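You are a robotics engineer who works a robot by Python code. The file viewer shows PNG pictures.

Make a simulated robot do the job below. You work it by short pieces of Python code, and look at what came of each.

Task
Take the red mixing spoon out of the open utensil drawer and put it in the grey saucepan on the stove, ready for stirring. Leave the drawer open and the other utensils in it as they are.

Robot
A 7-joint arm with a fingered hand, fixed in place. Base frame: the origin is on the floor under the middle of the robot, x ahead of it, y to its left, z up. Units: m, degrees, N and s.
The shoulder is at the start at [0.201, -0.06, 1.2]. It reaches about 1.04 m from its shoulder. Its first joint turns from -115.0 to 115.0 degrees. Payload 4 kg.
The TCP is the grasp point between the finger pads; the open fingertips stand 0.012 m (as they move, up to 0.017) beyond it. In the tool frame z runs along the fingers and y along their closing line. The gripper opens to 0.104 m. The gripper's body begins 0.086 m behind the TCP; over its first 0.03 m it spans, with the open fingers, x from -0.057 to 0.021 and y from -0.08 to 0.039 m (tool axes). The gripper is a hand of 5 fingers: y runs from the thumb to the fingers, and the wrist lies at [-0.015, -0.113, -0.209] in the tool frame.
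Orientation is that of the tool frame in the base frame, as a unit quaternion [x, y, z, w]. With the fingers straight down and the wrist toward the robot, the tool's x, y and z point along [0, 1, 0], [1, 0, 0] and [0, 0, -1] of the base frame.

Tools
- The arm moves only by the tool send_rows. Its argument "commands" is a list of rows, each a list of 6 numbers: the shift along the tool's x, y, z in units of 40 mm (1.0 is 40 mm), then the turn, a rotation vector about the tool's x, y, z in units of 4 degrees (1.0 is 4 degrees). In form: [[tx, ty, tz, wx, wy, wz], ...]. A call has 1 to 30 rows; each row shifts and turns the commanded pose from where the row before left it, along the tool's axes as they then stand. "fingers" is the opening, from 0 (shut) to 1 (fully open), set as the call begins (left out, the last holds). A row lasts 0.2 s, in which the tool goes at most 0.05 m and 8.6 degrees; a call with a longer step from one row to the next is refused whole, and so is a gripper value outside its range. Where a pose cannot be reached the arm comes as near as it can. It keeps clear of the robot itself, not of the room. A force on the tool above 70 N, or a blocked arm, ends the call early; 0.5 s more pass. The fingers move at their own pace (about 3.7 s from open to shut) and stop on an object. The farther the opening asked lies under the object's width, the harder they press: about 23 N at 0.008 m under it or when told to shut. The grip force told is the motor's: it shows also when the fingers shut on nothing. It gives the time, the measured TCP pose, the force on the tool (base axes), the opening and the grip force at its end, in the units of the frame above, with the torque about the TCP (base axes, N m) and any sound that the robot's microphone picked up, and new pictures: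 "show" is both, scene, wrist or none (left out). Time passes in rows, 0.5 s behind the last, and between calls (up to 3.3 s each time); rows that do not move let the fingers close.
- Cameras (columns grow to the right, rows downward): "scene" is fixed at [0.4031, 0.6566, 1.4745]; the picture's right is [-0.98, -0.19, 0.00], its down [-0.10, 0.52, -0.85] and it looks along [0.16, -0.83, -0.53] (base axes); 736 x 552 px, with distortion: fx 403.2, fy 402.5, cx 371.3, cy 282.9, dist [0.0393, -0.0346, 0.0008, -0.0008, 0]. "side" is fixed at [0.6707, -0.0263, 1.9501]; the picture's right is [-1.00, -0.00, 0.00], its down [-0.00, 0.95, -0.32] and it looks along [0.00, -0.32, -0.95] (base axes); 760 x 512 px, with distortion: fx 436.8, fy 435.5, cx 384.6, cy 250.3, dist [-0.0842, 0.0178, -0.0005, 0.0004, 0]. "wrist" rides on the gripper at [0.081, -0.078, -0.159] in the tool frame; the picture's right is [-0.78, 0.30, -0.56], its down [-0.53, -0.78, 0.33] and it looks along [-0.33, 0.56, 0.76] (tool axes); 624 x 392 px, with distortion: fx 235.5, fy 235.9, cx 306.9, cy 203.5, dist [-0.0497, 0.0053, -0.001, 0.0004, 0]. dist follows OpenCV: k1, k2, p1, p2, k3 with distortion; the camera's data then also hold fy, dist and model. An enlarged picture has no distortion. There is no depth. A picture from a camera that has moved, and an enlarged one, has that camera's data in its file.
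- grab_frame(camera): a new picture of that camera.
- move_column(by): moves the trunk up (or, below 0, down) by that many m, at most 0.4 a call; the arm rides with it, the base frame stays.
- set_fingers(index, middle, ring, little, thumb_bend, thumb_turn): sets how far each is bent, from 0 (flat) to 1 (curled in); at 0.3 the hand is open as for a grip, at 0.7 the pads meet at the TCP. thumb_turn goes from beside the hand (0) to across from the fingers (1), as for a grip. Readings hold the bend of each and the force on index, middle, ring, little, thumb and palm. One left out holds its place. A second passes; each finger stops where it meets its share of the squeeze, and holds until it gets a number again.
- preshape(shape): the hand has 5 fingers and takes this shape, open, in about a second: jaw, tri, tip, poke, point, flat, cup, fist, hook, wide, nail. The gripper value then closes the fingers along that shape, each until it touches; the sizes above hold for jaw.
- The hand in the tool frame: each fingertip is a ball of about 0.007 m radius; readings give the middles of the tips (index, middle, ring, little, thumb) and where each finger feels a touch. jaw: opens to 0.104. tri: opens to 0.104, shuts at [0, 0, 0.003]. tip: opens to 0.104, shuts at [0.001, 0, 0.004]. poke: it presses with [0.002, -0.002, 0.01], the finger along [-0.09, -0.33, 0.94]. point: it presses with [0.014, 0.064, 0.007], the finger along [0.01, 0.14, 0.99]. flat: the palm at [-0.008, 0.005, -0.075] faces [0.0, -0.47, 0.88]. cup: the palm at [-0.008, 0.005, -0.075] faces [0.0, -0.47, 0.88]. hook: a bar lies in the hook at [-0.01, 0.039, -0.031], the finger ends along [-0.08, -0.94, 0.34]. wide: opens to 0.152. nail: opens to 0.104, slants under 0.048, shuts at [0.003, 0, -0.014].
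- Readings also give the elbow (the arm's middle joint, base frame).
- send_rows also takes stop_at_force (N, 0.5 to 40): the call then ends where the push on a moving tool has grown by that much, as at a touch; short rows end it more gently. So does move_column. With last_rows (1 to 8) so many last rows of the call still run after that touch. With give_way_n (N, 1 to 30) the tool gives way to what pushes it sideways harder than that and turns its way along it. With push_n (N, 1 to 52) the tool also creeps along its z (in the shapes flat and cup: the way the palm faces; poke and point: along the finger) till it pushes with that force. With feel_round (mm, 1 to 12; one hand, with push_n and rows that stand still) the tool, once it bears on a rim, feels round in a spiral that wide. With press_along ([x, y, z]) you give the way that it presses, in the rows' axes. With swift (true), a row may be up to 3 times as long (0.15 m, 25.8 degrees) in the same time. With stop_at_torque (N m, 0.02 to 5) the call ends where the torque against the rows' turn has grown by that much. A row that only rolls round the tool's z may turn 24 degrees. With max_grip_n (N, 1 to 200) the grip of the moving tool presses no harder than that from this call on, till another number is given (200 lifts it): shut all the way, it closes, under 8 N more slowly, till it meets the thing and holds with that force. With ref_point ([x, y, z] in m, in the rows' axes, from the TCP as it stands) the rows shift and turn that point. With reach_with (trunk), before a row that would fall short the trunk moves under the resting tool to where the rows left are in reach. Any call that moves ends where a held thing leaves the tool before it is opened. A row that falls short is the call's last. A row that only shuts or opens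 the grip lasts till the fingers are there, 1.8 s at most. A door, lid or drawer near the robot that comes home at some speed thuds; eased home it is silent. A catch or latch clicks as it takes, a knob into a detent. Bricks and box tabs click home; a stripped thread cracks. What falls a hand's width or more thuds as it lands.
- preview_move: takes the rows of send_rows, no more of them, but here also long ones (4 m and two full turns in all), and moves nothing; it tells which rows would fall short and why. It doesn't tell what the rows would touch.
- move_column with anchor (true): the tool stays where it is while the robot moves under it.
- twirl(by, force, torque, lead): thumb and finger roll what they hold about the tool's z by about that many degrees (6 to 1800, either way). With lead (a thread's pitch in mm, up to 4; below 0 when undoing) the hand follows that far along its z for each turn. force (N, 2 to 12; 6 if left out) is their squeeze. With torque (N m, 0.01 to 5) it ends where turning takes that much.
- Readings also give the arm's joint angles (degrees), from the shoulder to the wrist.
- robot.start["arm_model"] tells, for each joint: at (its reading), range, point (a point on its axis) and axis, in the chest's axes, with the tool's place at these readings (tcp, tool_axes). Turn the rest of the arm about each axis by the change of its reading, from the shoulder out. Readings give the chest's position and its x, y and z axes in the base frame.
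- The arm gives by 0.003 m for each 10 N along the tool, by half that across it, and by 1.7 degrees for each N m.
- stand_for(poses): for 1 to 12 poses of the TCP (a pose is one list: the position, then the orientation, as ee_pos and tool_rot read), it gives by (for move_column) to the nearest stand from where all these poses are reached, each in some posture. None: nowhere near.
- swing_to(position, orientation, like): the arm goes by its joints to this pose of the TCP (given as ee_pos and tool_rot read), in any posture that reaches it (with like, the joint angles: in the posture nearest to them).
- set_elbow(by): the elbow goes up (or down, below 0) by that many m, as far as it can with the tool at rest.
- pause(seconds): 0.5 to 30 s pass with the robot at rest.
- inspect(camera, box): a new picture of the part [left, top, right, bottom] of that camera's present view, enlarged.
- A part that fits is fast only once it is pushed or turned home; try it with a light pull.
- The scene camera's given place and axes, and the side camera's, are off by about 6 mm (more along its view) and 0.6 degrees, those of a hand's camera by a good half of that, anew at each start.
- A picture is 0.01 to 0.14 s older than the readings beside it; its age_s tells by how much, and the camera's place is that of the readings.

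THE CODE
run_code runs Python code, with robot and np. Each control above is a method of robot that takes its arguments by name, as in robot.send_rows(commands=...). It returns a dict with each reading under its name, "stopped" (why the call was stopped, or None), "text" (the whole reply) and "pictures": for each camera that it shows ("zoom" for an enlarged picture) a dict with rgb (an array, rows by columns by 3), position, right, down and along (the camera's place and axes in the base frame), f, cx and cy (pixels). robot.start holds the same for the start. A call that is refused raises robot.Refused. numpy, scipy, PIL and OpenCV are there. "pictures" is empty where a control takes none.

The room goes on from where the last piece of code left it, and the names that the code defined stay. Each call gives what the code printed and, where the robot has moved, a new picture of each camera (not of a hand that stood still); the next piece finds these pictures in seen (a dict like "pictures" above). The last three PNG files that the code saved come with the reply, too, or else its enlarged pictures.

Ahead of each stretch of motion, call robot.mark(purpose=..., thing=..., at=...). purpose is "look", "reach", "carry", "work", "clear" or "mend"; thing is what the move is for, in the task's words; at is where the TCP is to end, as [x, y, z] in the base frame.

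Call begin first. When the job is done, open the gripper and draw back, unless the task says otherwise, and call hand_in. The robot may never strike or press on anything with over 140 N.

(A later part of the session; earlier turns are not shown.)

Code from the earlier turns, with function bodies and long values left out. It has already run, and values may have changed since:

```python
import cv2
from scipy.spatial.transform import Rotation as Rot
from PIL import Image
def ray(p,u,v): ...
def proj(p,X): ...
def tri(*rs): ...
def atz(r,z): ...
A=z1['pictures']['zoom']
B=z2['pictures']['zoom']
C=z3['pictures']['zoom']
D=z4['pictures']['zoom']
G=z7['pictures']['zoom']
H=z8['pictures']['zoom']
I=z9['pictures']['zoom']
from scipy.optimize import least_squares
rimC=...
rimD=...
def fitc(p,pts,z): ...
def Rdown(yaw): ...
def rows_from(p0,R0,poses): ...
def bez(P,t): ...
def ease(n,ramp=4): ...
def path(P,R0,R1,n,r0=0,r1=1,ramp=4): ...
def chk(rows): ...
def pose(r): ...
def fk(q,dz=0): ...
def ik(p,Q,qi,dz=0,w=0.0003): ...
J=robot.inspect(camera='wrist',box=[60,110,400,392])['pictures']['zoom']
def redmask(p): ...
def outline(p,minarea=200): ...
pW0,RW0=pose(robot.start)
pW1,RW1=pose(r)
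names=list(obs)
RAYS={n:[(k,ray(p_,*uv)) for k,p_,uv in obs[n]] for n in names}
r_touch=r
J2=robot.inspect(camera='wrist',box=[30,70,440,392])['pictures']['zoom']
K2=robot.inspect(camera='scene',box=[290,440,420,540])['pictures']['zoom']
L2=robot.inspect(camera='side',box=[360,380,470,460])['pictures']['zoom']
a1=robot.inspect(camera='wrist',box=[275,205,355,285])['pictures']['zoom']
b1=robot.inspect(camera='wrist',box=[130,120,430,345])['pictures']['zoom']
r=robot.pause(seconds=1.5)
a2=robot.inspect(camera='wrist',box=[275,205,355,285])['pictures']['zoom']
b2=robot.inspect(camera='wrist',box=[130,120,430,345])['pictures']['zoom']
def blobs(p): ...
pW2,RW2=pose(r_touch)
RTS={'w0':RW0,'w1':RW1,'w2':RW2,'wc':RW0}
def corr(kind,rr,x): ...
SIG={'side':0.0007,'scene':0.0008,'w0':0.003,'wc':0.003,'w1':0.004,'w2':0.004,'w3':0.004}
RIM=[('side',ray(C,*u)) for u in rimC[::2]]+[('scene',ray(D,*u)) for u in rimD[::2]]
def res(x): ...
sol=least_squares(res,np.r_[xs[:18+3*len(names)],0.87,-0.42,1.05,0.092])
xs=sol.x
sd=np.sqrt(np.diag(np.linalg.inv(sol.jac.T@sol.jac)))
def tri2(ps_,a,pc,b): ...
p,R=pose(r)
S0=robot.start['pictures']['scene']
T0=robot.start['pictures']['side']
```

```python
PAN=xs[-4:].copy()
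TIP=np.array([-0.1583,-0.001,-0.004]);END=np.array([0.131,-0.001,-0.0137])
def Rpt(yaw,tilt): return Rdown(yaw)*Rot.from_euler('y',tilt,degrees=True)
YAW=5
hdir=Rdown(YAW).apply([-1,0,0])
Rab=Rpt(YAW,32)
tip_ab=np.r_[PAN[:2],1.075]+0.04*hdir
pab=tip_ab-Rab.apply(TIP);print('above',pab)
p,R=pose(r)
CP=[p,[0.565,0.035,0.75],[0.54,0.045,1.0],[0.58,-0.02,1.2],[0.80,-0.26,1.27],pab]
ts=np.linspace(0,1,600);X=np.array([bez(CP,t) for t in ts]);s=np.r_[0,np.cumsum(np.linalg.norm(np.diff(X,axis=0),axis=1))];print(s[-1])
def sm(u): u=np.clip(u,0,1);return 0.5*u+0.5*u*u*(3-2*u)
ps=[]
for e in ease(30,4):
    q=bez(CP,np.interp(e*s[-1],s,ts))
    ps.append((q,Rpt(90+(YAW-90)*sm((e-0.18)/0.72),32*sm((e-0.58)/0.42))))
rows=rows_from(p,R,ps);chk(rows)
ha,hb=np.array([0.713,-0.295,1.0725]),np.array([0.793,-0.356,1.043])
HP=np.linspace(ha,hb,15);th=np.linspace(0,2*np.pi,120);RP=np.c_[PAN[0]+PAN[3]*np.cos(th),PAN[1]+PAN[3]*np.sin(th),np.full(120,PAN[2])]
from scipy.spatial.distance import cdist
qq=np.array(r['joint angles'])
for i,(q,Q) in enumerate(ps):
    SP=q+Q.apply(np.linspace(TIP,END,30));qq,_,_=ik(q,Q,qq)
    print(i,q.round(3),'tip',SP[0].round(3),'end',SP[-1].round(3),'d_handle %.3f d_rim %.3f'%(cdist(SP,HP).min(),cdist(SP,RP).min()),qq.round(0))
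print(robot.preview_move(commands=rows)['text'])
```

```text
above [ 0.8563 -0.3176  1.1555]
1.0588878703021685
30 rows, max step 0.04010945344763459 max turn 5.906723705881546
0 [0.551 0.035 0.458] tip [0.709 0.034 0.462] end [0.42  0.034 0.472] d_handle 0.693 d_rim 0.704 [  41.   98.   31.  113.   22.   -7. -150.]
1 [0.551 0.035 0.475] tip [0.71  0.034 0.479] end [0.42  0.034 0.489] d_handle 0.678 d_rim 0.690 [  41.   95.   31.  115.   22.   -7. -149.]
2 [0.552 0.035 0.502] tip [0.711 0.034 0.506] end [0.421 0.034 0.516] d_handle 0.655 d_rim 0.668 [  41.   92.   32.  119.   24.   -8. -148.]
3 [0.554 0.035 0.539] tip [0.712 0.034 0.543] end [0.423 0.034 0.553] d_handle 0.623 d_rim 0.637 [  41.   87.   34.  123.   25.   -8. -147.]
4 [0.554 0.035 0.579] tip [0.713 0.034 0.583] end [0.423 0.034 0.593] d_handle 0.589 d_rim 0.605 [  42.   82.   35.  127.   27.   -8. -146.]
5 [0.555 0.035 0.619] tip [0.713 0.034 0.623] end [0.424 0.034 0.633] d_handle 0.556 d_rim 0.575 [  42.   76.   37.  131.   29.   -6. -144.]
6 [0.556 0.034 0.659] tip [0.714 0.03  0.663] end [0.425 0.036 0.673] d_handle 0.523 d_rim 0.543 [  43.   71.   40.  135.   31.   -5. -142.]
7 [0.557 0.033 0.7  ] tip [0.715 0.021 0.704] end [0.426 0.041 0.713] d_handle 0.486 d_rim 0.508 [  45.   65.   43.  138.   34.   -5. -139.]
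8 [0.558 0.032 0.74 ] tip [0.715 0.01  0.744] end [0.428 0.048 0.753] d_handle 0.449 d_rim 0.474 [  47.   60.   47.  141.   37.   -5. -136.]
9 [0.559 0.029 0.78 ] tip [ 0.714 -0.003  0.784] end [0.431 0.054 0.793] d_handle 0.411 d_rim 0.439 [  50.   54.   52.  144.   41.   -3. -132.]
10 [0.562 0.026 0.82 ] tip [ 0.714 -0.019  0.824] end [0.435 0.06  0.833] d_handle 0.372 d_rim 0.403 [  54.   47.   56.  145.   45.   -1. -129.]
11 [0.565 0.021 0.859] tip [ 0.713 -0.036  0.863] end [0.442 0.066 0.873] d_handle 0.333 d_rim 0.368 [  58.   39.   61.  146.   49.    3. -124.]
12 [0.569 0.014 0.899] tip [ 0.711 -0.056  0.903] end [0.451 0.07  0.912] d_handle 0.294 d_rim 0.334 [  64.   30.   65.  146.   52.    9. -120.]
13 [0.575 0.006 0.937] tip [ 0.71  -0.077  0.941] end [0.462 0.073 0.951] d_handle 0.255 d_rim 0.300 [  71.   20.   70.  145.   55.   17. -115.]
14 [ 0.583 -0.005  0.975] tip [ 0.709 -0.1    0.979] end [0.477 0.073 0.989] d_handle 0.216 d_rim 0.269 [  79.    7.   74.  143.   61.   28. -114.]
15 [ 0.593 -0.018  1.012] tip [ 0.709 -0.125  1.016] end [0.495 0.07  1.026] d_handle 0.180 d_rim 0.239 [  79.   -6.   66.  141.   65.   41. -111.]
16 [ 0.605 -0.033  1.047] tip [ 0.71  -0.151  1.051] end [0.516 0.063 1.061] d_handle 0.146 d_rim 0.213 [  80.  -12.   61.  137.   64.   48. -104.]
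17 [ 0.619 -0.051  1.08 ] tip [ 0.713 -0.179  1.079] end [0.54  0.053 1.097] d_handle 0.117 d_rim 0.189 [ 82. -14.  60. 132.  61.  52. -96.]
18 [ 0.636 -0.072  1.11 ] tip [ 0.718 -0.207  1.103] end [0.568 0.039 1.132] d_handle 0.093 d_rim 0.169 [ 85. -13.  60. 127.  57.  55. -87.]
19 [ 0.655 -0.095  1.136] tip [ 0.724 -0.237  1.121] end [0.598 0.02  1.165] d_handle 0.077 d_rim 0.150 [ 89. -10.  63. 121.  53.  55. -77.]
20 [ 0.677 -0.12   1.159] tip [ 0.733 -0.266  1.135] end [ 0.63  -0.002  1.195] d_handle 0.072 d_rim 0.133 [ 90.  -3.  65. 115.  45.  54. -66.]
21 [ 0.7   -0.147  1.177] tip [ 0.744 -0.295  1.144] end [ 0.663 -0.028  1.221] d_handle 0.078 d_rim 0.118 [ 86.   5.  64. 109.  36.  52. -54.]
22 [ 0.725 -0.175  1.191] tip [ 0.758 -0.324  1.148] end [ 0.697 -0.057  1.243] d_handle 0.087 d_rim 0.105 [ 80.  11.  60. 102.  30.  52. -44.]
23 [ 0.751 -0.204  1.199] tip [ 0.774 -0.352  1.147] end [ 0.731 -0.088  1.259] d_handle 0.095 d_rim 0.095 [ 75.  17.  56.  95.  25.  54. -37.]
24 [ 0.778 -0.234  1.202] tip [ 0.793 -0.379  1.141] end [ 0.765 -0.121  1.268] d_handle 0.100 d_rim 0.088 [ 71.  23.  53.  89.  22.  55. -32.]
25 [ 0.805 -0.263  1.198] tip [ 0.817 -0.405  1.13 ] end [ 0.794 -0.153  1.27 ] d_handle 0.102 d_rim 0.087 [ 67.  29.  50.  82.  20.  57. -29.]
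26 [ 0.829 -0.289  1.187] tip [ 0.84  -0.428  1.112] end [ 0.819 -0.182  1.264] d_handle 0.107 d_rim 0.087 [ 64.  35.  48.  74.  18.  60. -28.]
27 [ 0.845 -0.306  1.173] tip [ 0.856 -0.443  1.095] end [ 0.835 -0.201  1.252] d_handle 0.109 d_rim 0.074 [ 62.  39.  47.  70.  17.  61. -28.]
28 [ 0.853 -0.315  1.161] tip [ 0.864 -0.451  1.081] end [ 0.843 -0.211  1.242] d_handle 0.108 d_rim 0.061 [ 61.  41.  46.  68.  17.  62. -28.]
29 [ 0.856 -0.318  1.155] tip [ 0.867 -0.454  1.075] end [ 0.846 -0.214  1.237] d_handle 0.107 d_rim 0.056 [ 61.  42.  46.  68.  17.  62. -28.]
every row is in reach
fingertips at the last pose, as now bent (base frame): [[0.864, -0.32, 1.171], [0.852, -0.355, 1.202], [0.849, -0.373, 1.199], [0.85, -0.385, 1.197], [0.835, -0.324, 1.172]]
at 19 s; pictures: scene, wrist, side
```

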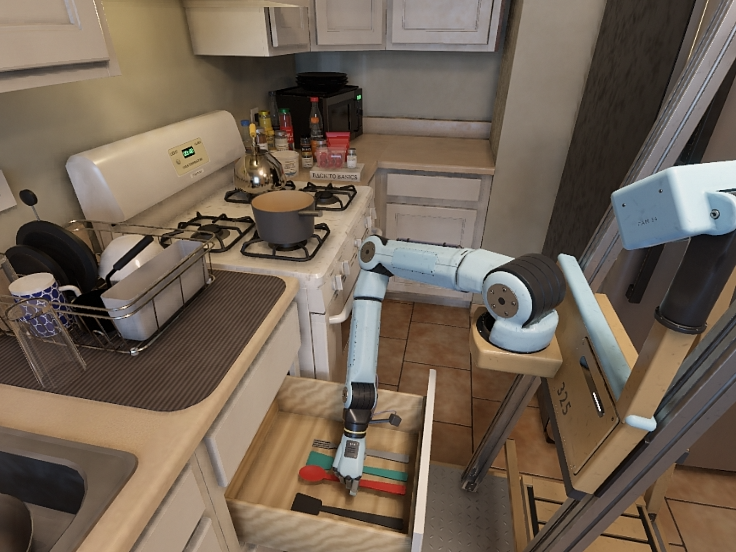

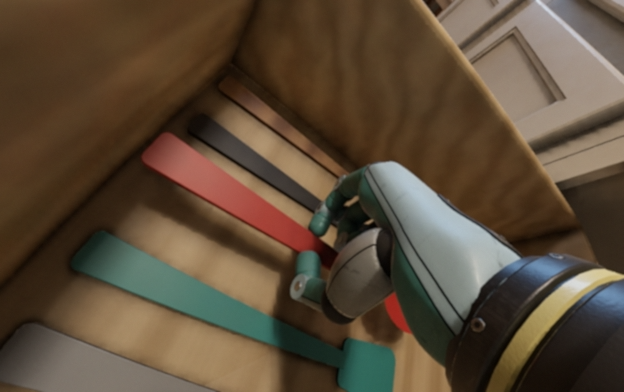

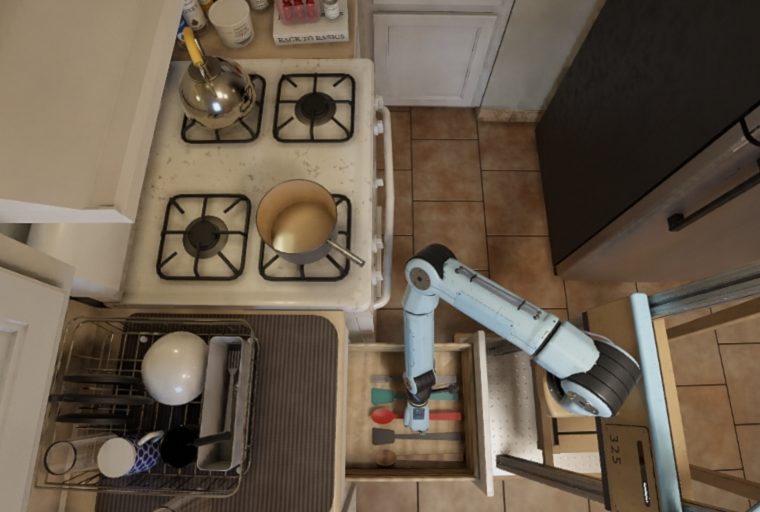

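```python
CP=[p,[0.565,0.035,0.75],[0.545,0.02,1.0],[0.58,-0.05,1.2],[0.80,-0.26,1.27],pab]
X=np.array([bez(CP,t) for t in ts]);s=np.r_[0,np.cumsum(np.linalg.norm(np.diff(X,axis=0),axis=1))];print(s[-1])
ps=[]
for e in ease(30,4):
    q=bez(CP,np.interp(e*s[-1],s,ts))
    ps.append((q,Rpt(90+(YAW-90)*sm((e-0.34)/0.64),32*sm((e-0.62)/0.38))))
rows=rows_from(p,R,ps);chk(rows)
qq=np.array(r['joint angles'])
for i,(q,Q) in enumerate(ps):
    SP=q+Q.apply(np.linspace(TIP,END,30));qq,_,_=ik(q,Q,qq)
    print(i,q.round(3),'tip',SP[0].round(3),'d_handle %.3f d_rim %.3f'%(cdist(SP,HP).min(),cdist(SP,RP).min()),qq.round(0),fk(qq)[2][5].round(2))
print(robot.preview_move(commands=rows)['text'])
```

```text
1.048557807199024
30 rows, max step 0.039717925984165195 max turn 7.061980901290942
0 [0.551 0.035 0.458] tip [0.709 0.034 0.462] d_handle 0.693 d_rim 0.704 [  41.   98.   31.  113.   22.   -7. -150.] [ 0.57 -0.08  0.67]
1 [0.551 0.035 0.475] tip [0.71  0.034 0.479] d_handle 0.678 d_rim 0.690 [  41.   96.   31.  115.   22.   -7. -149.] [ 0.57 -0.08  0.68]
2 [0.553 0.035 0.502] tip [0.711 0.034 0.506] d_handle 0.655 d_rim 0.668 [  41.   92.   32.  118.   24.   -8. -148.] [ 0.57 -0.08  0.71]
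3 [0.554 0.034 0.538] tip [0.712 0.033 0.542] d_handle 0.623 d_rim 0.638 [  41.   87.   34.  123.   25.   -8. -147.] [ 0.57 -0.08  0.75]
4 [0.555 0.033 0.578] tip [0.713 0.032 0.582] d_handle 0.590 d_rim 0.605 [  42.   82.   35.  127.   27.   -7. -146.] [ 0.57 -0.08  0.79]
5 [0.556 0.032 0.618] tip [0.714 0.031 0.622] d_handle 0.556 d_rim 0.574 [  42.   76.   37.  131.   29.   -6. -144.] [ 0.57 -0.08  0.83]
6 [0.557 0.03  0.657] tip [0.715 0.029 0.661] d_handle 0.524 d_rim 0.544 [  42.   70.   39.  134.   31.   -4. -142.] [ 0.57 -0.08  0.87]
7 [0.557 0.028 0.697] tip [0.716 0.027 0.701] d_handle 0.491 d_rim 0.514 [  42.   64.   40.  137.   33.   -1. -140.] [ 0.57 -0.09  0.91]
8 [0.559 0.025 0.737] tip [0.717 0.024 0.741] d_handle 0.460 d_rim 0.485 [  43.   56.   42.  138.   35.    4. -138.] [ 0.57 -0.09  0.95]
9 [0.56  0.021 0.776] tip [0.719 0.02  0.78 ] d_handle 0.430 d_rim 0.457 [  44.   49.   43.  140.   36.    9. -136.] [ 0.58 -0.09  0.99]
10 [0.563 0.016 0.815] tip [0.721 0.013 0.819] d_handle 0.399 d_rim 0.428 [  45.   41.   44.  140.   37.   16. -133.] [ 0.58 -0.1   1.02]
11 [0.566 0.009 0.854] tip [ 0.724 -0.002  0.858] d_handle 0.363 d_rim 0.395 [  48.   34.   47.  141.   39.   21. -130.] [ 0.57 -0.1   1.06]
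12 [0.57  0.002 0.893] tip [ 0.727 -0.02   0.897] d_handle 0.326 d_rim 0.361 [  52.   27.   49.  140.   42.   26. -127.] [ 0.57 -0.11  1.1 ]
13 [ 0.576 -0.008  0.931] tip [ 0.73  -0.042  0.935] d_handle 0.288 d_rim 0.326 [  56.   19.   50.  140.   45.   33. -124.] [ 0.57 -0.12  1.14]
14 [ 0.583 -0.019  0.969] tip [ 0.734 -0.067  0.973] d_handle 0.250 d_rim 0.291 [  59.   12.   50.  138.   47.   39. -121.] [ 0.56 -0.13  1.18]
15 [ 0.592 -0.032  1.005] tip [ 0.738 -0.094  1.009] d_handle 0.212 d_rim 0.256 [  61.    5.   49.  135.   49.   45. -116.] [ 0.56 -0.14  1.21]
16 [ 0.604 -0.047  1.04 ] tip [ 0.742 -0.124  1.044] d_handle 0.176 d_rim 0.223 [  63.    0.   47.  132.   49.   50. -111.] [ 0.56 -0.15  1.25]
17 [ 0.617 -0.064  1.073] tip [ 0.747 -0.155  1.077] d_handle 0.144 d_rim 0.193 [  65.   -2.   46.  129.   49.   53. -104.] [ 0.56 -0.17  1.28]
18 [ 0.634 -0.084  1.103] tip [ 0.752 -0.189  1.103] d_handle 0.117 d_rim 0.167 [ 66.  -3.  45. 124.  47.  56. -96.] [ 0.57 -0.18  1.31]
19 [ 0.652 -0.106  1.131] tip [ 0.759 -0.223  1.123] d_handle 0.099 d_rim 0.144 [ 67.  -1.  44. 118.  43.  57. -86.] [ 0.59 -0.21  1.34]
20 [ 0.674 -0.129  1.155] tip [ 0.766 -0.257  1.138] d_handle 0.092 d_rim 0.125 [ 67.   3.  43. 111.  40.  59. -76.] [ 0.61 -0.23  1.36]
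21 [ 0.697 -0.155  1.174] tip [ 0.775 -0.29   1.147] d_handle 0.094 d_rim 0.111 [ 65.   7.  42. 105.  36.  60. -66.] [ 0.63 -0.26  1.38]
22 [ 0.722 -0.182  1.189] tip [ 0.785 -0.322  1.151] d_handle 0.099 d_rim 0.102 [ 63.  12.  40.  98.  33.  61. -58.] [ 0.65 -0.29  1.39]
23 [ 0.749 -0.209  1.199] tip [ 0.798 -0.352  1.15 ] d_handle 0.104 d_rim 0.096 [ 61.  17.  38.  91.  31.  63. -50.] [ 0.67 -0.33  1.39]
24 [ 0.776 -0.238  1.202] tip [ 0.813 -0.38   1.144] d_handle 0.106 d_rim 0.095 [ 59.  22.  36.  85.  30.  64. -44.] [ 0.69 -0.36  1.39]
25 [ 0.804 -0.266  1.199] tip [ 0.829 -0.407  1.132] d_handle 0.108 d_rim 0.096 [ 57.  27.  34.  78.  29.  64. -39.] [ 0.71 -0.39  1.38]
26 [ 0.829 -0.29   1.187] tip [ 0.845 -0.429  1.113] d_handle 0.110 d_rim 0.090 [ 56.  32.  33.  73.  29.  64. -36.] [ 0.73 -0.42  1.36]
27 [ 0.845 -0.306  1.173] tip [ 0.856 -0.444  1.095] d_handle 0.109 d_rim 0.073 [ 55.  35.  32.  70.  29.  64. -35.] [ 0.74 -0.44  1.34]
28 [ 0.853 -0.315  1.161] tip [ 0.864 -0.451  1.081] d_handle 0.108 d_rim 0.061 [ 54.  38.  32.  68.  28.  64. -35.] [ 0.75 -0.45  1.33]
29 [ 0.856 -0.318  1.155] tip [ 0.867 -0.454  1.075] d_handle 0.107 d_rim 0.056 [ 54.  39.  31.  68.  28.  64. -35.] [ 0.75 -0.45  1.32]
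every row is in reach
fingertips at the last pose, as now bent (base frame): [[0.864, -0.319, 1.171], [0.852, -0.355, 1.202], [0.849, -0.372, 1.199], [0.851, -0.385, 1.197], [0.835, -0.323, 1.172]]
at 19 s; pictures: scene, wrist, side
```

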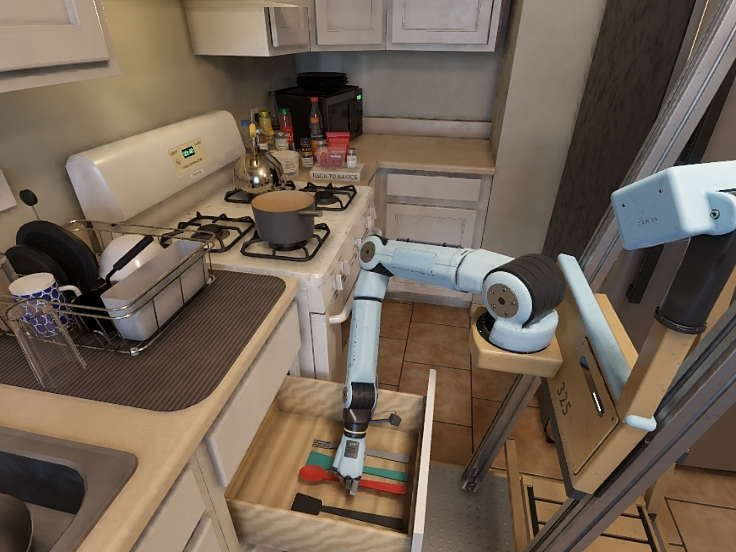

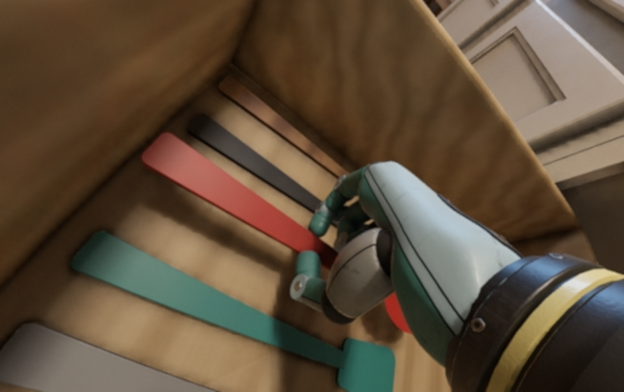

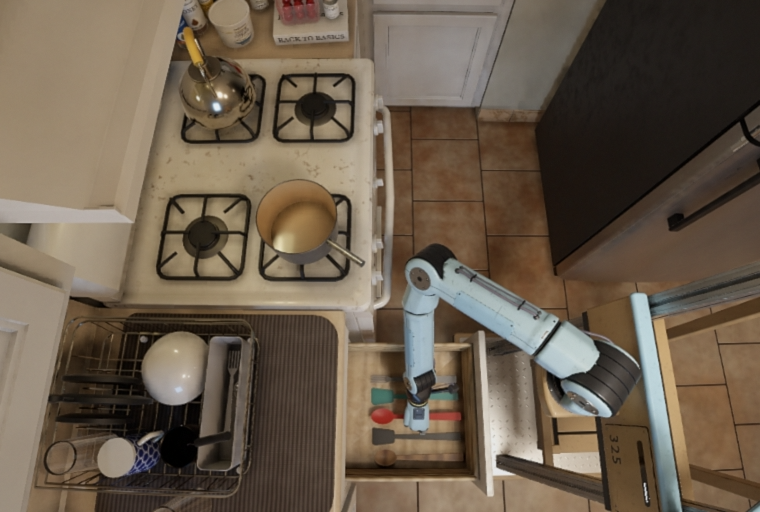

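```python
CP=[p,[0.568,0.035,0.75],[0.525,0.02,1.0],[0.565,-0.05,1.2],[0.80,-0.26,1.27],pab]
X=np.array([bez(CP,t) for t in ts]);s=np.r_[0,np.cumsum(np.linalg.norm(np.diff(X,axis=0),axis=1))]
ps=[]
for e in ease(30,4):
    q=bez(CP,np.interp(e*s[-1],s,ts))
    ps.append((q,Rpt(90+(YAW-90)*sm((e-0.34)/0.64),32*sm((e-0.62)/0.38))))
rows=rows_from(p,R,ps);chk(rows)
print([(q+Q.apply(TIP)).round(3).tolist() for q,Q in ps[10:16]])
pv=robot.preview_move(commands=rows)['text'];print(pv)
assert pv.startswith('every row')
robot.mark(purpose='carry',thing='red mixing spoon',at=[0.859,-0.349,1.038])
r=robot.send_rows(commands=rows,show='both');print(r['text'])
N1=robot.inspect(camera='scene',box=[215,120,365,260])['pictures']['zoom']
N2=robot.inspect(camera='side',box=[220,160,380,300])['pictures']['zoom']
N3=robot.inspect(camera='wrist',box=[130,120,430,345])['pictures']['zoom'];print(blobs(N3))
```

```text
30 rows, max step 0.03994192919968486 max turn 7.061980901290942
[[0.715, 0.013, 0.822], [0.717, -0.002, 0.861], [0.719, -0.021, 0.9], [0.722, -0.043, 0.938], [0.725, -0.068, 0.976], [0.729, -0.095, 1.013]]
every row is in reach
fingertips at the last pose, as now bent (base frame): [[0.864, -0.319, 1.171], [0.852, -0.355, 1.202], [0.849, -0.372, 1.199], [0.851, -0.385, 1.197], [0.835, -0.323, 1.172]]
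t: 20.7
ee_pos: [0.5526, 0.032, 0.6704]
tool_rot: [0.001, 1.0, 0.0, 0.003]
contact_force: [-0.1, -0.6, 0.5]
wrist_torque: [-0.02, 0.03, 0.02]
finger_gap: 0.0
grasp_force: 0.0
shape: nail
bend: [0.76, 0.93, 0.95, 0.96, 0.5, 1.0]
finger forces: [0.0, 0.0, 0.0, 0.0, 0.0, 0.1]
fingertips: [[0.0041, 0.0048, -0.0129], [-0.0097, -0.0042, -0.048], [-0.0249, -0.0066, -0.055], [-0.0361, -0.0079, -0.0607], [0.0018, -0.0082, -0.0152]]
joint angles: [42.4, 68.4, 39.6, 135.9, 25.7, -4.5, -136.1]
elbow: [0.5489, -0.3136, 1.1786]
joints allow a turn about the tool's z of: [40.0, -230.0]
trunk travel left (down, up): [-0.585, 0.325]
chest position: [0.2302, 0.0005, 1.0501]
chest axes: [[1.0, 0.0, -0.001], [0.0, 1.0, 0.0006], [0.001, -0.0006, 1.0]]
heard: thud
stopped in row 8: the held thing left the tool; the commanded pose is now the measured one
[(9413, array([172.93, 301.21]))]
at 21 s; pictures: scene, wrist, side, 067_zoom.png, 068_zoom.png, 069_zoom.png
```

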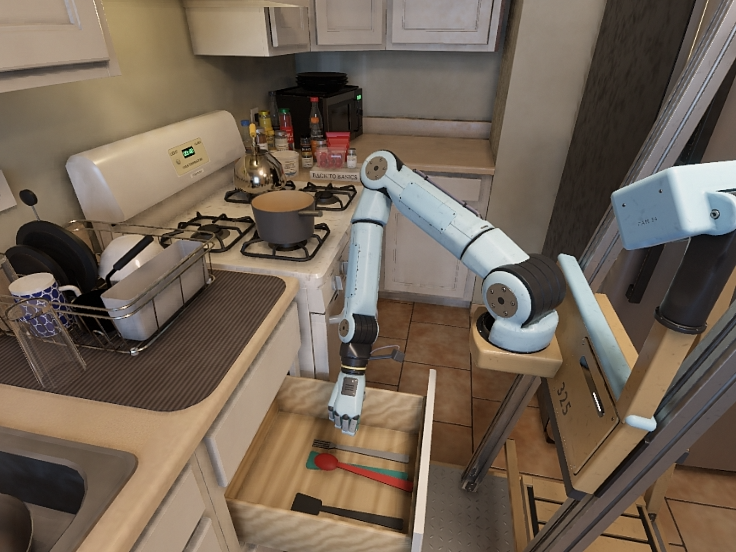

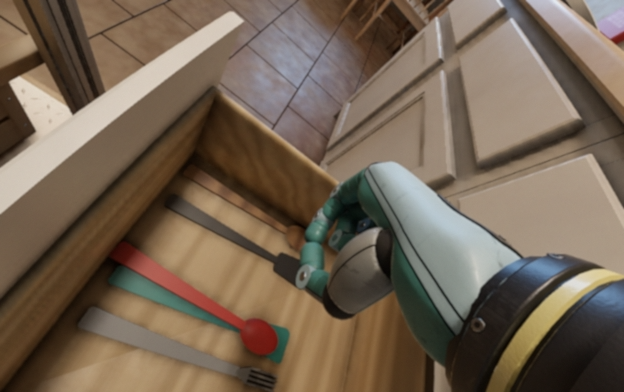

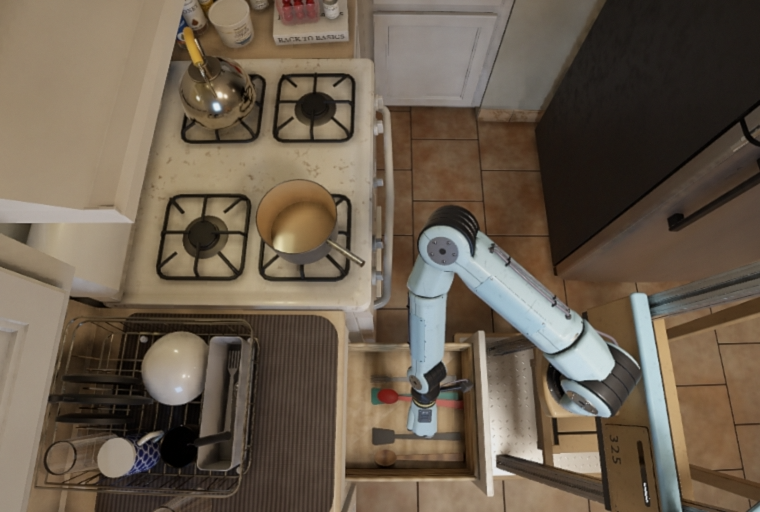

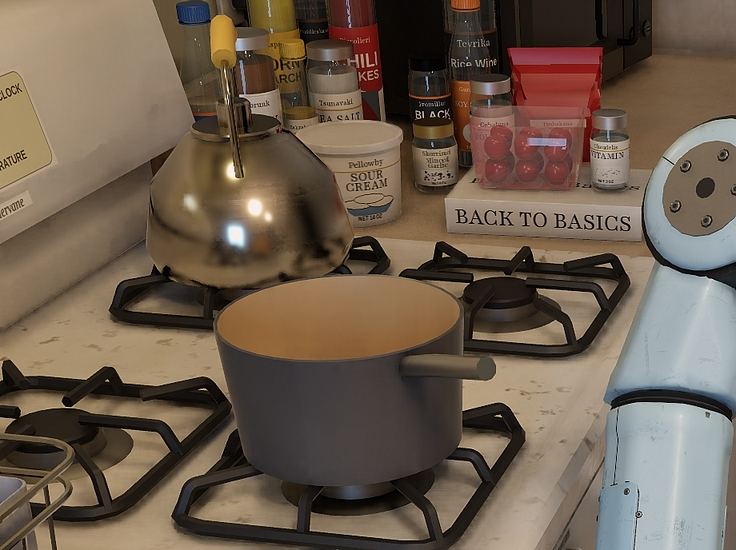

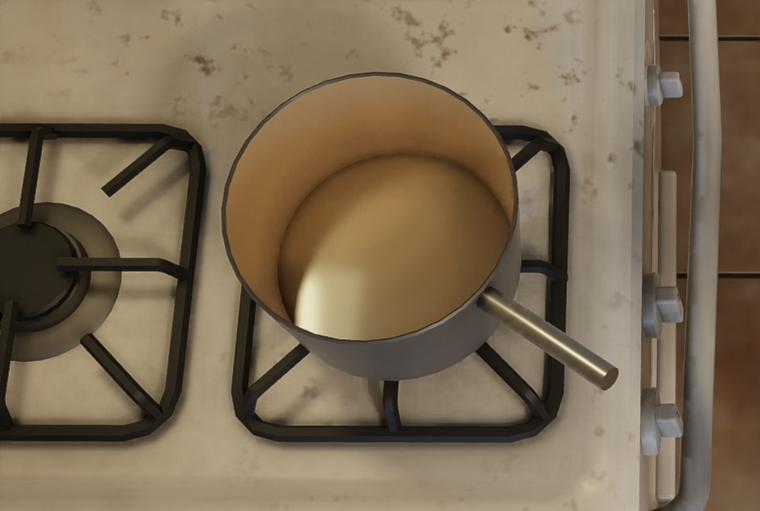

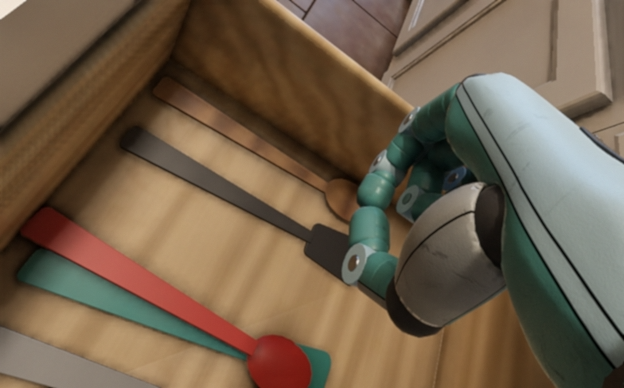

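```python
A2=robot.inspect(camera='side',box=[340,350,500,490])['pictures']['zoom']
B2=robot.inspect(camera='scene',box=[270,410,440,540])['pictures']['zoom']
J3=robot.inspect(camera='wrist',box=[70,200,330,392])['pictures']['zoom']
r_drop=r;RTS['w3']=pose(r)[1]
```

```text
at 21 s; pictures: 071_zoom.png, 072_zoom.png, 073_zoom.png
```

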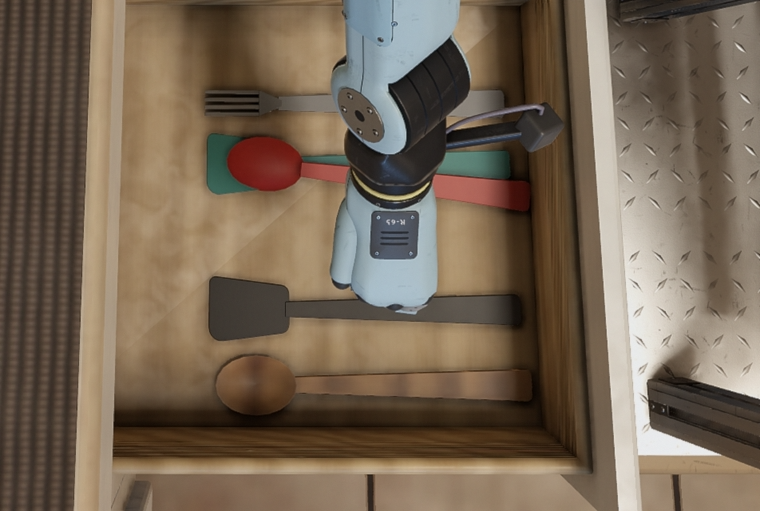

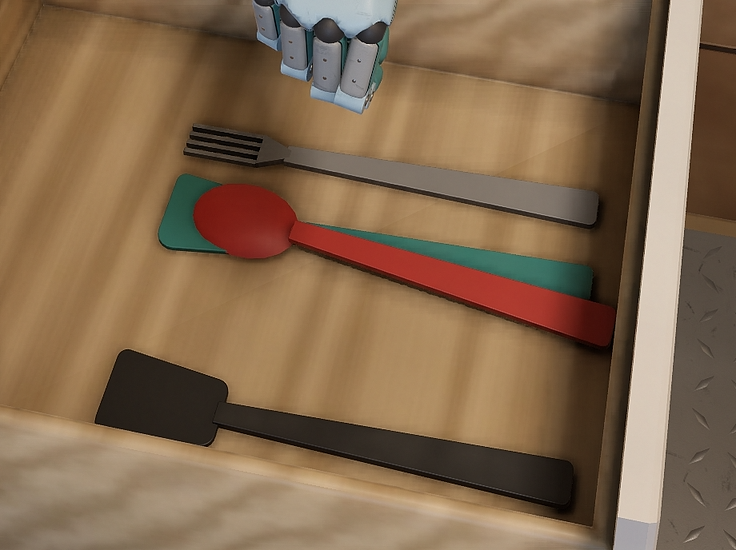

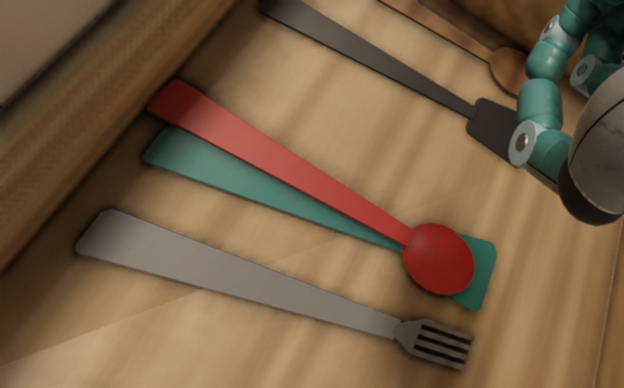

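```python
for n,a,b,c in [('tip',(227,160),(193,207),(473,277)),('neck',(302,170),(293,232),(405,238)),('end',(529,197),(614,327),(160,92))]:
    print(n,tri2(A2,a,B2,b),tri(corr('side',ray(A2,*a),xs),corr('scene',ray(B2,*b),xs),corr('w3',ray(J3,*c),xs)))
G2=robot.inspect(camera='scene',box=[300,440,365,490])['pictures']['zoom']
H2=robot.inspect(camera='scene',box=[352,452,420,502])['pictures']['zoom']
L3=robot.inspect(camera='side',box=[365,370,470,430])['pictures']['zoom']
```

```text
tip (array([ 0.69  , -0.0324,  0.4235]), [0.0006556093262933373, 0.0006556093262934736]) (array([ 0.6899, -0.0325,  0.4233]), [0.0006087899159204362, 0.000710151702838983, 0.00012900034396436563])
neck (array([ 0.618 , -0.0236,  0.4292]), [0.0001342936837121314, 0.00013429368371238156]) (array([ 0.6172, -0.0246,  0.4257]), [0.0010644922926218291, 0.0018596567930231627, 0.0022403894605854697])
end (array([0.4022, 0.0002, 0.427 ]), [0.0006916091346250886, 0.0006916091346250758]) (array([0.4019, 0.0004, 0.4275]), [0.0010811210265441876, 0.0003466700097398522, 0.0007538754702246938])
at 21 s; pictures: 074_zoom.png, 075_zoom.png, 076_zoom.png
```

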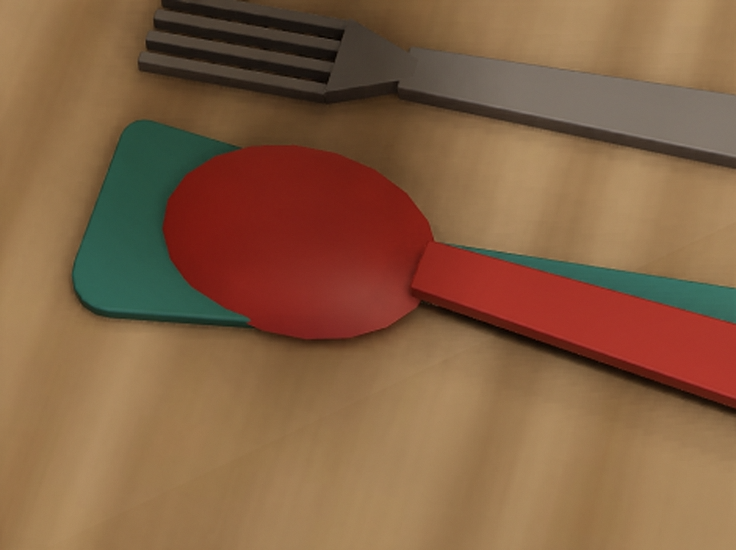

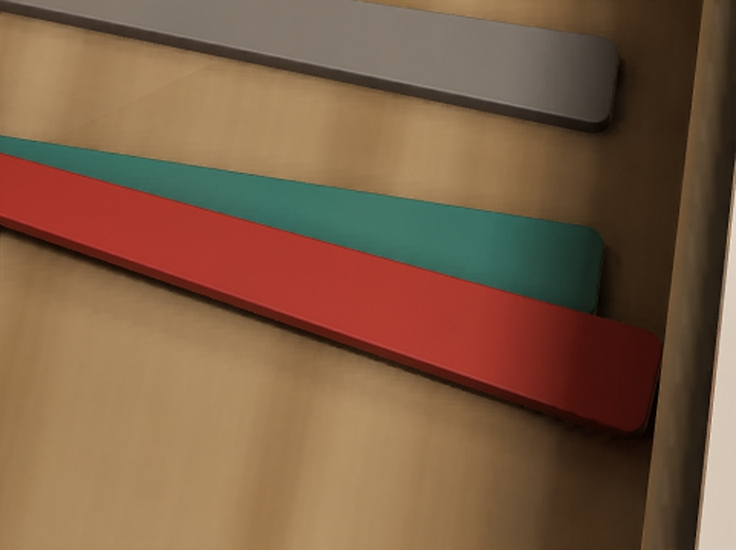

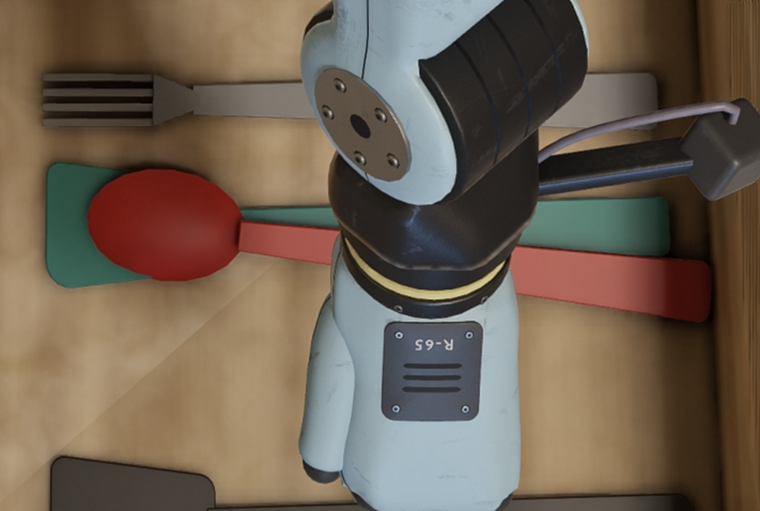

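```python
def prof(p,u,v0,v1):
    a=p['rgb'][v0:v1,u].astype(int);return ' '.join('%d:%d/%d'%(v0+i,x[0],x[1]) for i,x in enumerate(a))
def crop(p,box,k): 
    im=Image.fromarray(p['rgb']).crop(box);return im.resize((im.width*k,im.height*k),Image.BICUBIC)
def gam(im,g=0.6): return Image.fromarray((255*(np.asarray(im)/255.)**g).astype(np.uint8))
ims=[gam(crop(H,(380,220,600,400),3)),gam(crop(H2,(470,270,690,450),3)),gam(crop(G,(360,240,580,420),3)),gam(crop(G2,(380,200,600,380),3))]
Image.fromarray(np.vstack([np.hstack(ims[:2]),np.hstack(ims[2:])])).save('c1.png')
W0=robot.start['pictures']['wrist']
Image.fromarray(np.hstack([gam(crop(W0,(255,280,335,350),8)),gam(crop(S0,(450,70,530,140),8))])).save('c2.png')
Z=robot.inspect(camera='wrist',box=[275,195,365,305])['pictures']['zoom'];gam(Image.fromarray(Z['rgb'])).save('c3.png')
```

```text
at 21 s; pictures: c1.png, c2.png, c3.png
```

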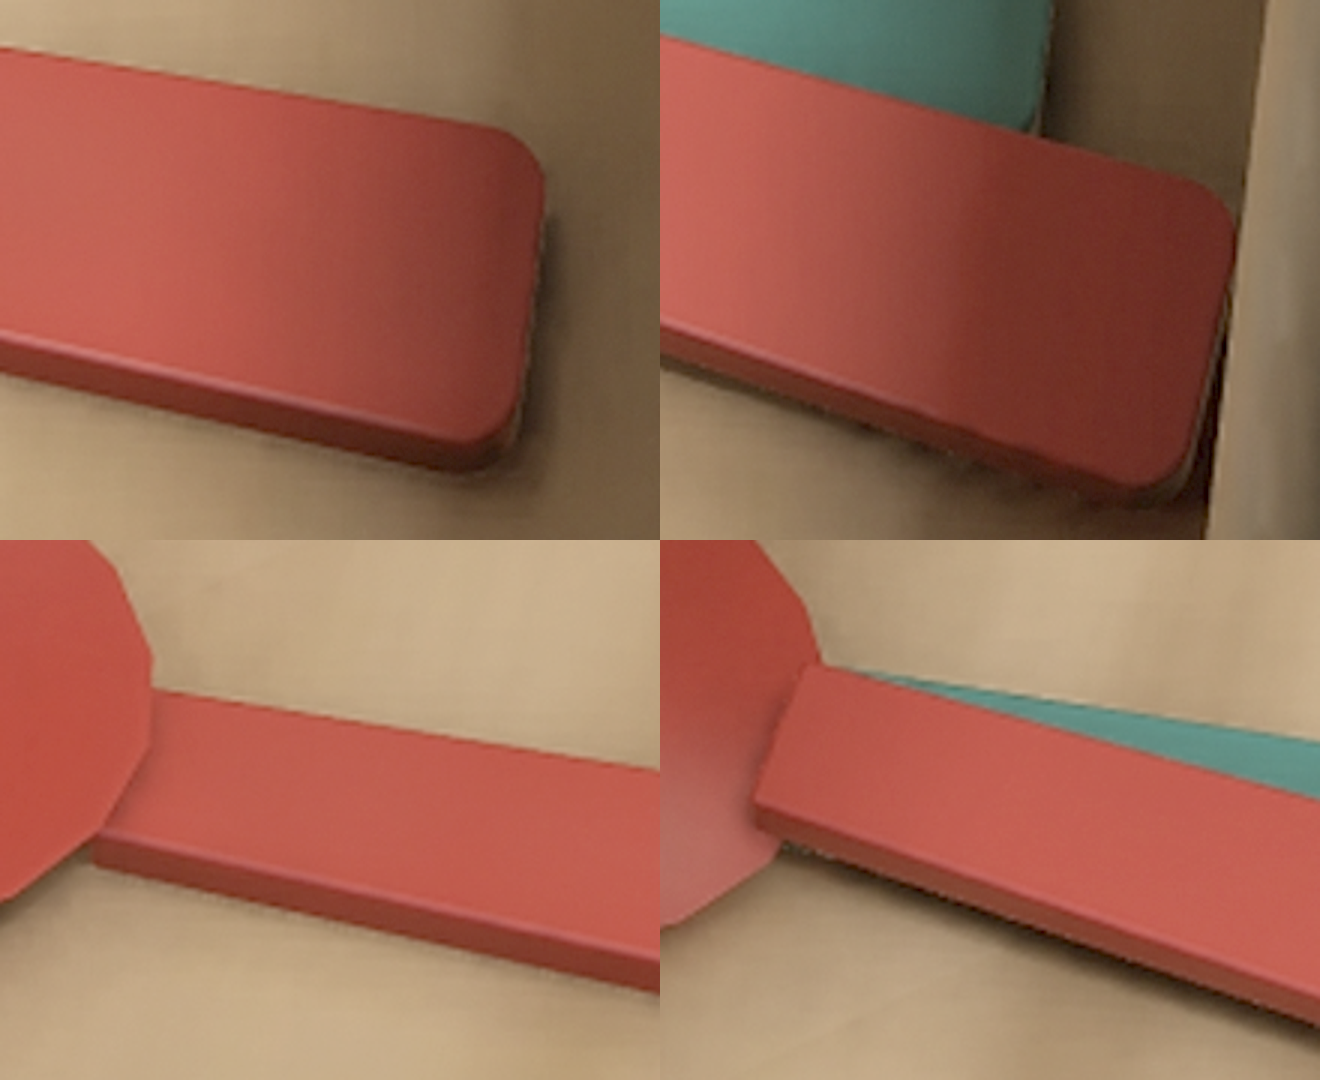

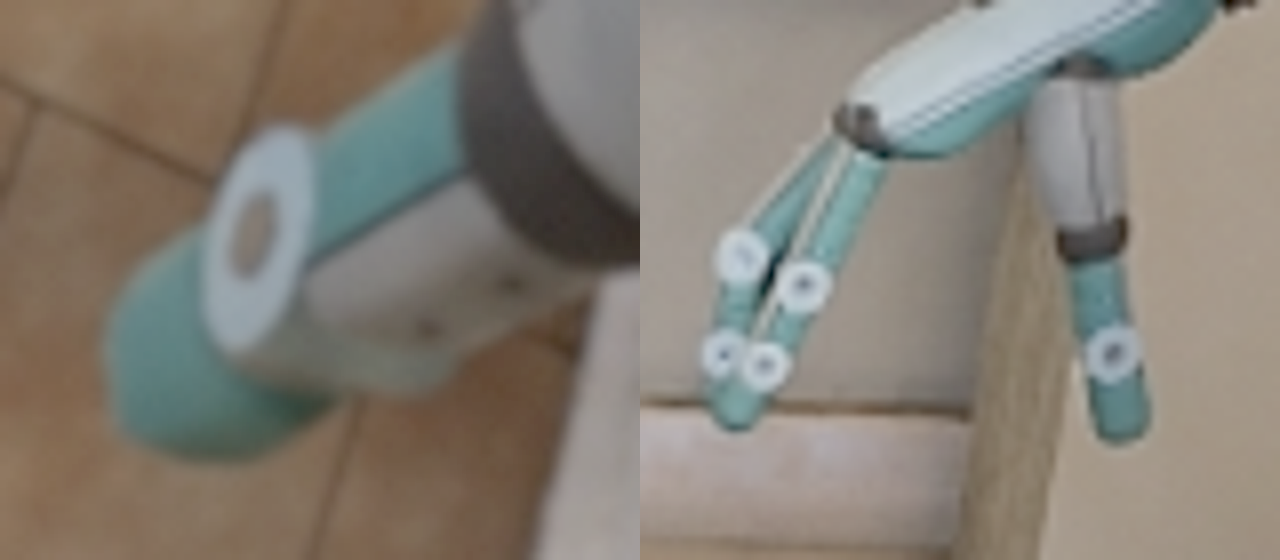

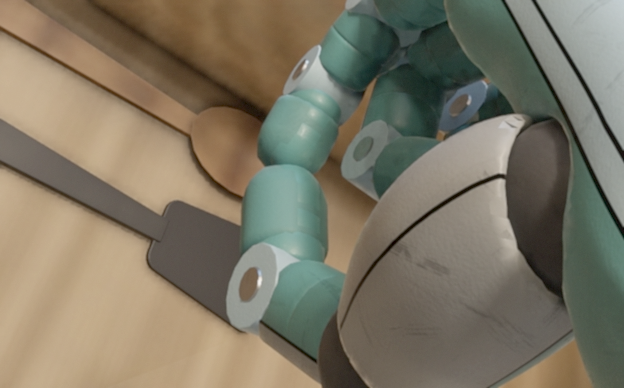

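```python
robot.mark(purpose='mend',thing='red mixing spoon',at=[0.546,-0.015,0.435])
r=robot.preshape(shape='tri');print(r['text'])
p,R=pose(r)
Rg2=Rdown(83.7)*Rot.from_euler('x',8,degrees=True)
print(Rg2.as_matrix())
GP=np.array([0.546,-0.0155,0.4275])
pre=GP-Rg2.apply([0,0,0.007+0.028])
ps=path([p,GP-Rg2.apply([0,0,0.13]),pre],R,Rg2,11,0,0.75,ramp=3)
rows=rows_from(p,R,ps);chk(rows)
pv=robot.preview_move(commands=rows+[[0,0,0.9,0,0,0]])['text'];print(pv)
assert pv.startswith('every row')
r=robot.send_rows(commands=rows,fingers=0.275);print(r['text'])
J4=robot.inspect(camera='wrist',box=[100,90,440,360])['pictures']['zoom']
K4=robot.inspect(camera='scene',box=[290,420,420,520])['pictures']['zoom']
```

```text
t: 21.6
ee_pos: [0.5528, 0.0318, 0.6705]
tool_rot: [0.001, 1.0, -0.001, 0.003]
contact_force: [-0.5, 0.3, -0.3]
wrist_torque: [-0.01, -0.03, 0.02]
finger_gap: 0.0934
grasp_force: 0.1
shape: tri
bend: [0.32, 0.36, 0.95, 0.96, 0.33, 0.97]
finger forces: [0.1, 0.0, 0.1, 0.0, 0.1, 0.0]
fingertips: [[0.0074, 0.0573, 0.0026], [-0.009, 0.0523, 0.0042], [-0.0249, -0.0066, -0.055], [-0.0361, -0.0079, -0.0607], [0.0007, -0.0566, 0.0032]]
joint angles: [42.3, 68.3, 39.6, 135.8, 25.7, -4.5, -136.1]
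elbow: [0.5489, -0.3136, 1.1786]
trunk travel left (down, up): [-0.585, 0.325]
chest position: [0.2302, 0.0005, 1.0501]
chest axes: [[1.0, 0.0, -0.001], [0.0, 1.0, 0.0006], [0.001, -0.0006, 1.0]]
[[-0.994   0.1087 -0.0153]
 [ 0.1097  0.9843 -0.1383]
 [-0.     -0.1392 -0.9903]]
11 rows, max step 0.025336893671705434 max turn 1.5936293816276372
every row is in reach
fingertips at the last pose, as now bent (base frame): [[0.545, 0.041, 0.415], [0.561, 0.034, 0.415], [0.571, -0.018, 0.482], [0.582, -0.019, 0.488], [0.539, -0.072, 0.431]]
t: 24.4
ee_pos: [0.5473, -0.0104, 0.4616]
tool_rot: [0.054, 0.996, -0.068, -0.001]
contact_force: [0.5, -1.2, -0.2]
wrist_torque: [-0.02, 0.0, 0.01]
finger_gap: 0.0283
grasp_force: 0.1
shape: tri
bend: [0.59, 0.59, 0.95, 0.96, 0.59, 1.0]
finger forces: [0.0, 0.0, 0.1, 0.0, 0.0, 0.0]
fingertips: [[0.0093, 0.0214, 0.0033], [-0.0085, 0.0218, 0.0039], [-0.0249, -0.0066, -0.055], [-0.0361, -0.0079, -0.0607], [-0.0005, -0.0217, 0.0031]]
joint angles: [41.9, 94.1, 28.7, 116.9, 17.4, -14.9, -139.9]
elbow: [0.5534, -0.3272, 0.9831]
joints allow a turn about the tool's z of: [40.0, -220.0]
trunk travel left (down, up): [-0.585, 0.325]
chest position: [0.2303, 0.0004, 1.05]
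chest axes: [[1.0, 0.0, -0.001], [0.0, 1.0, 0.0006], [0.001, -0.0006, 1.0]]
at 24 s; pictures: scene, wrist, side, 081_zoom.png, 082_zoom.png
```

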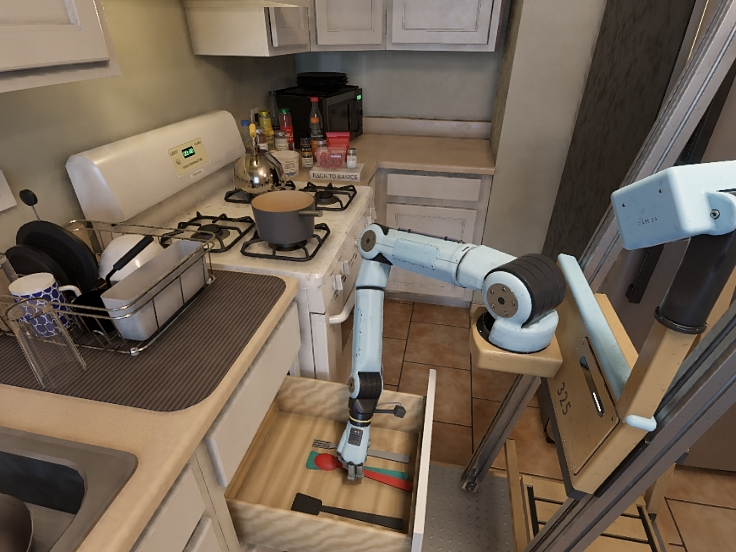

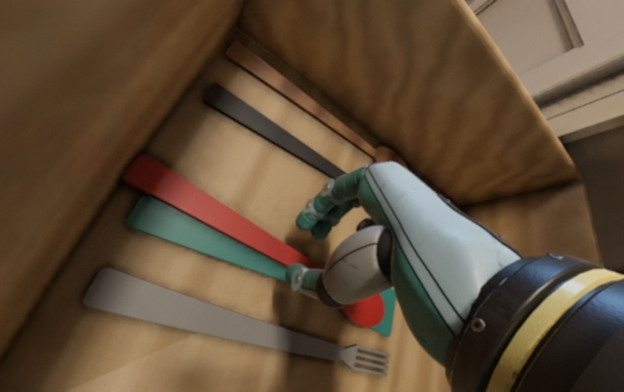

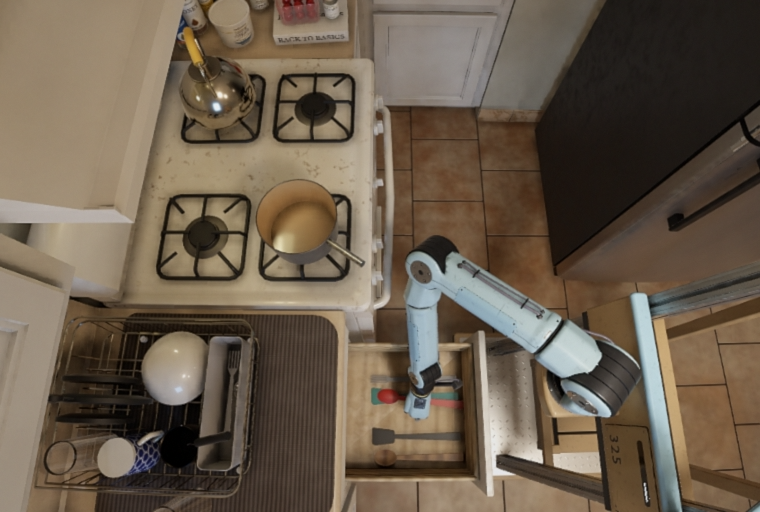

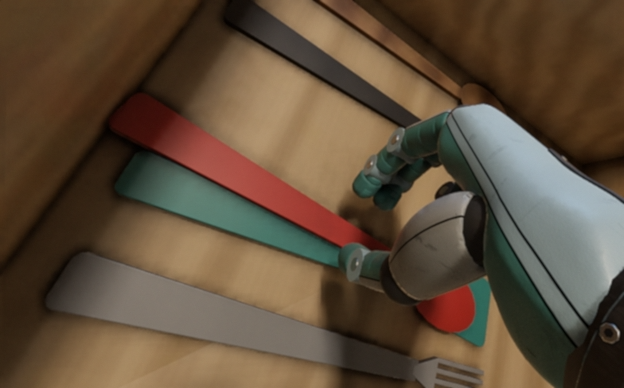

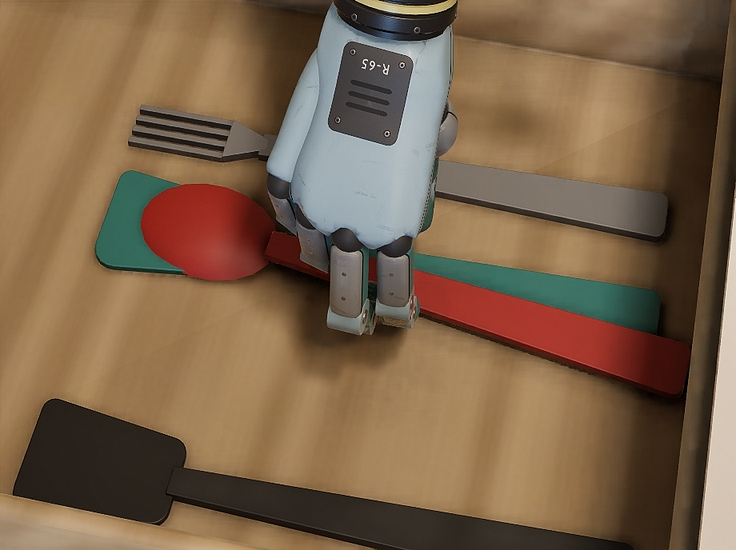

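```python
RTS['w4']=pose(r)[1]
def edges(pic,kind,z,xsamp):
    o=outline(pic);P=np.array([atz(corr(kind,ray(pic,*u),xs),z) for u in o])
    for x in xsamp:
        s=P[abs(P[:,0]-x)<0.0015]
        if len(s): print('  ',kind,x,s[:,1].min().round(4),s[:,1].max().round(4),((s[:,1].min()+s[:,1].max())/2).round(4))
edges(J2,'w2',0.4215,(0.5,0.53,0.546))
edges(J,'w1',0.4215,(0.5,0.53,0.546))
edges(J4,'w4',0.4265,(0.46,0.5,0.53,0.546))
edges(B,'scene',0.4215,(0.5,0.53,0.546))
edges(B2,'scene',0.4265,(0.46,0.5,0.53,0.546,0.58))
edges(A,'side',0.4215,(0.46,0.58))
edges(A2,'side',0.4265,(0.44,0.46,0.59,0.6))
```

```text
w2 0.5 0.0235 0.0456 0.0346
   w2 0.53 0.0246 0.0447 0.0347
   w2 0.546 0.0254 0.0444 0.0349
   w1 0.5 0.023 0.0445 0.0337
   w1 0.53 0.0239 0.0436 0.0338
   w1 0.546 0.0245 0.0432 0.0338
   w4 0.46 -0.0177 0.0049 -0.0064
   w4 0.5 -0.0209 -0.0006 -0.0108
   w4 0.53 -0.0235 -0.0047 -0.0141
   w4 0.546 -0.0249 -0.0059 -0.0154
   scene 0.5 0.0222 0.0451 0.0336
   scene 0.53 0.0236 0.0427 0.0332
   scene 0.546 0.0242 0.0435 0.0339
   scene 0.46 -0.0191 0.0055 -0.0068
   scene 0.5 -0.0227 -0.001 -0.0119
   scene 0.53 -0.0257 -0.0036 -0.0146
   scene 0.546 -0.0271 -0.0062 -0.0166
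   scene 0.58 -0.0305 -0.0138 -0.0221
   side 0.46 0.0219 0.0448 0.0334
   side 0.58 0.0255 0.0414 0.0334
   side 0.44 -0.0157 0.0076 -0.0041
   side 0.59 -0.0291 -0.0147 -0.0219
   side 0.6 -0.03 -0.0156 -0.0228
at 24 s; pictures: none, as the robot has not moved
```

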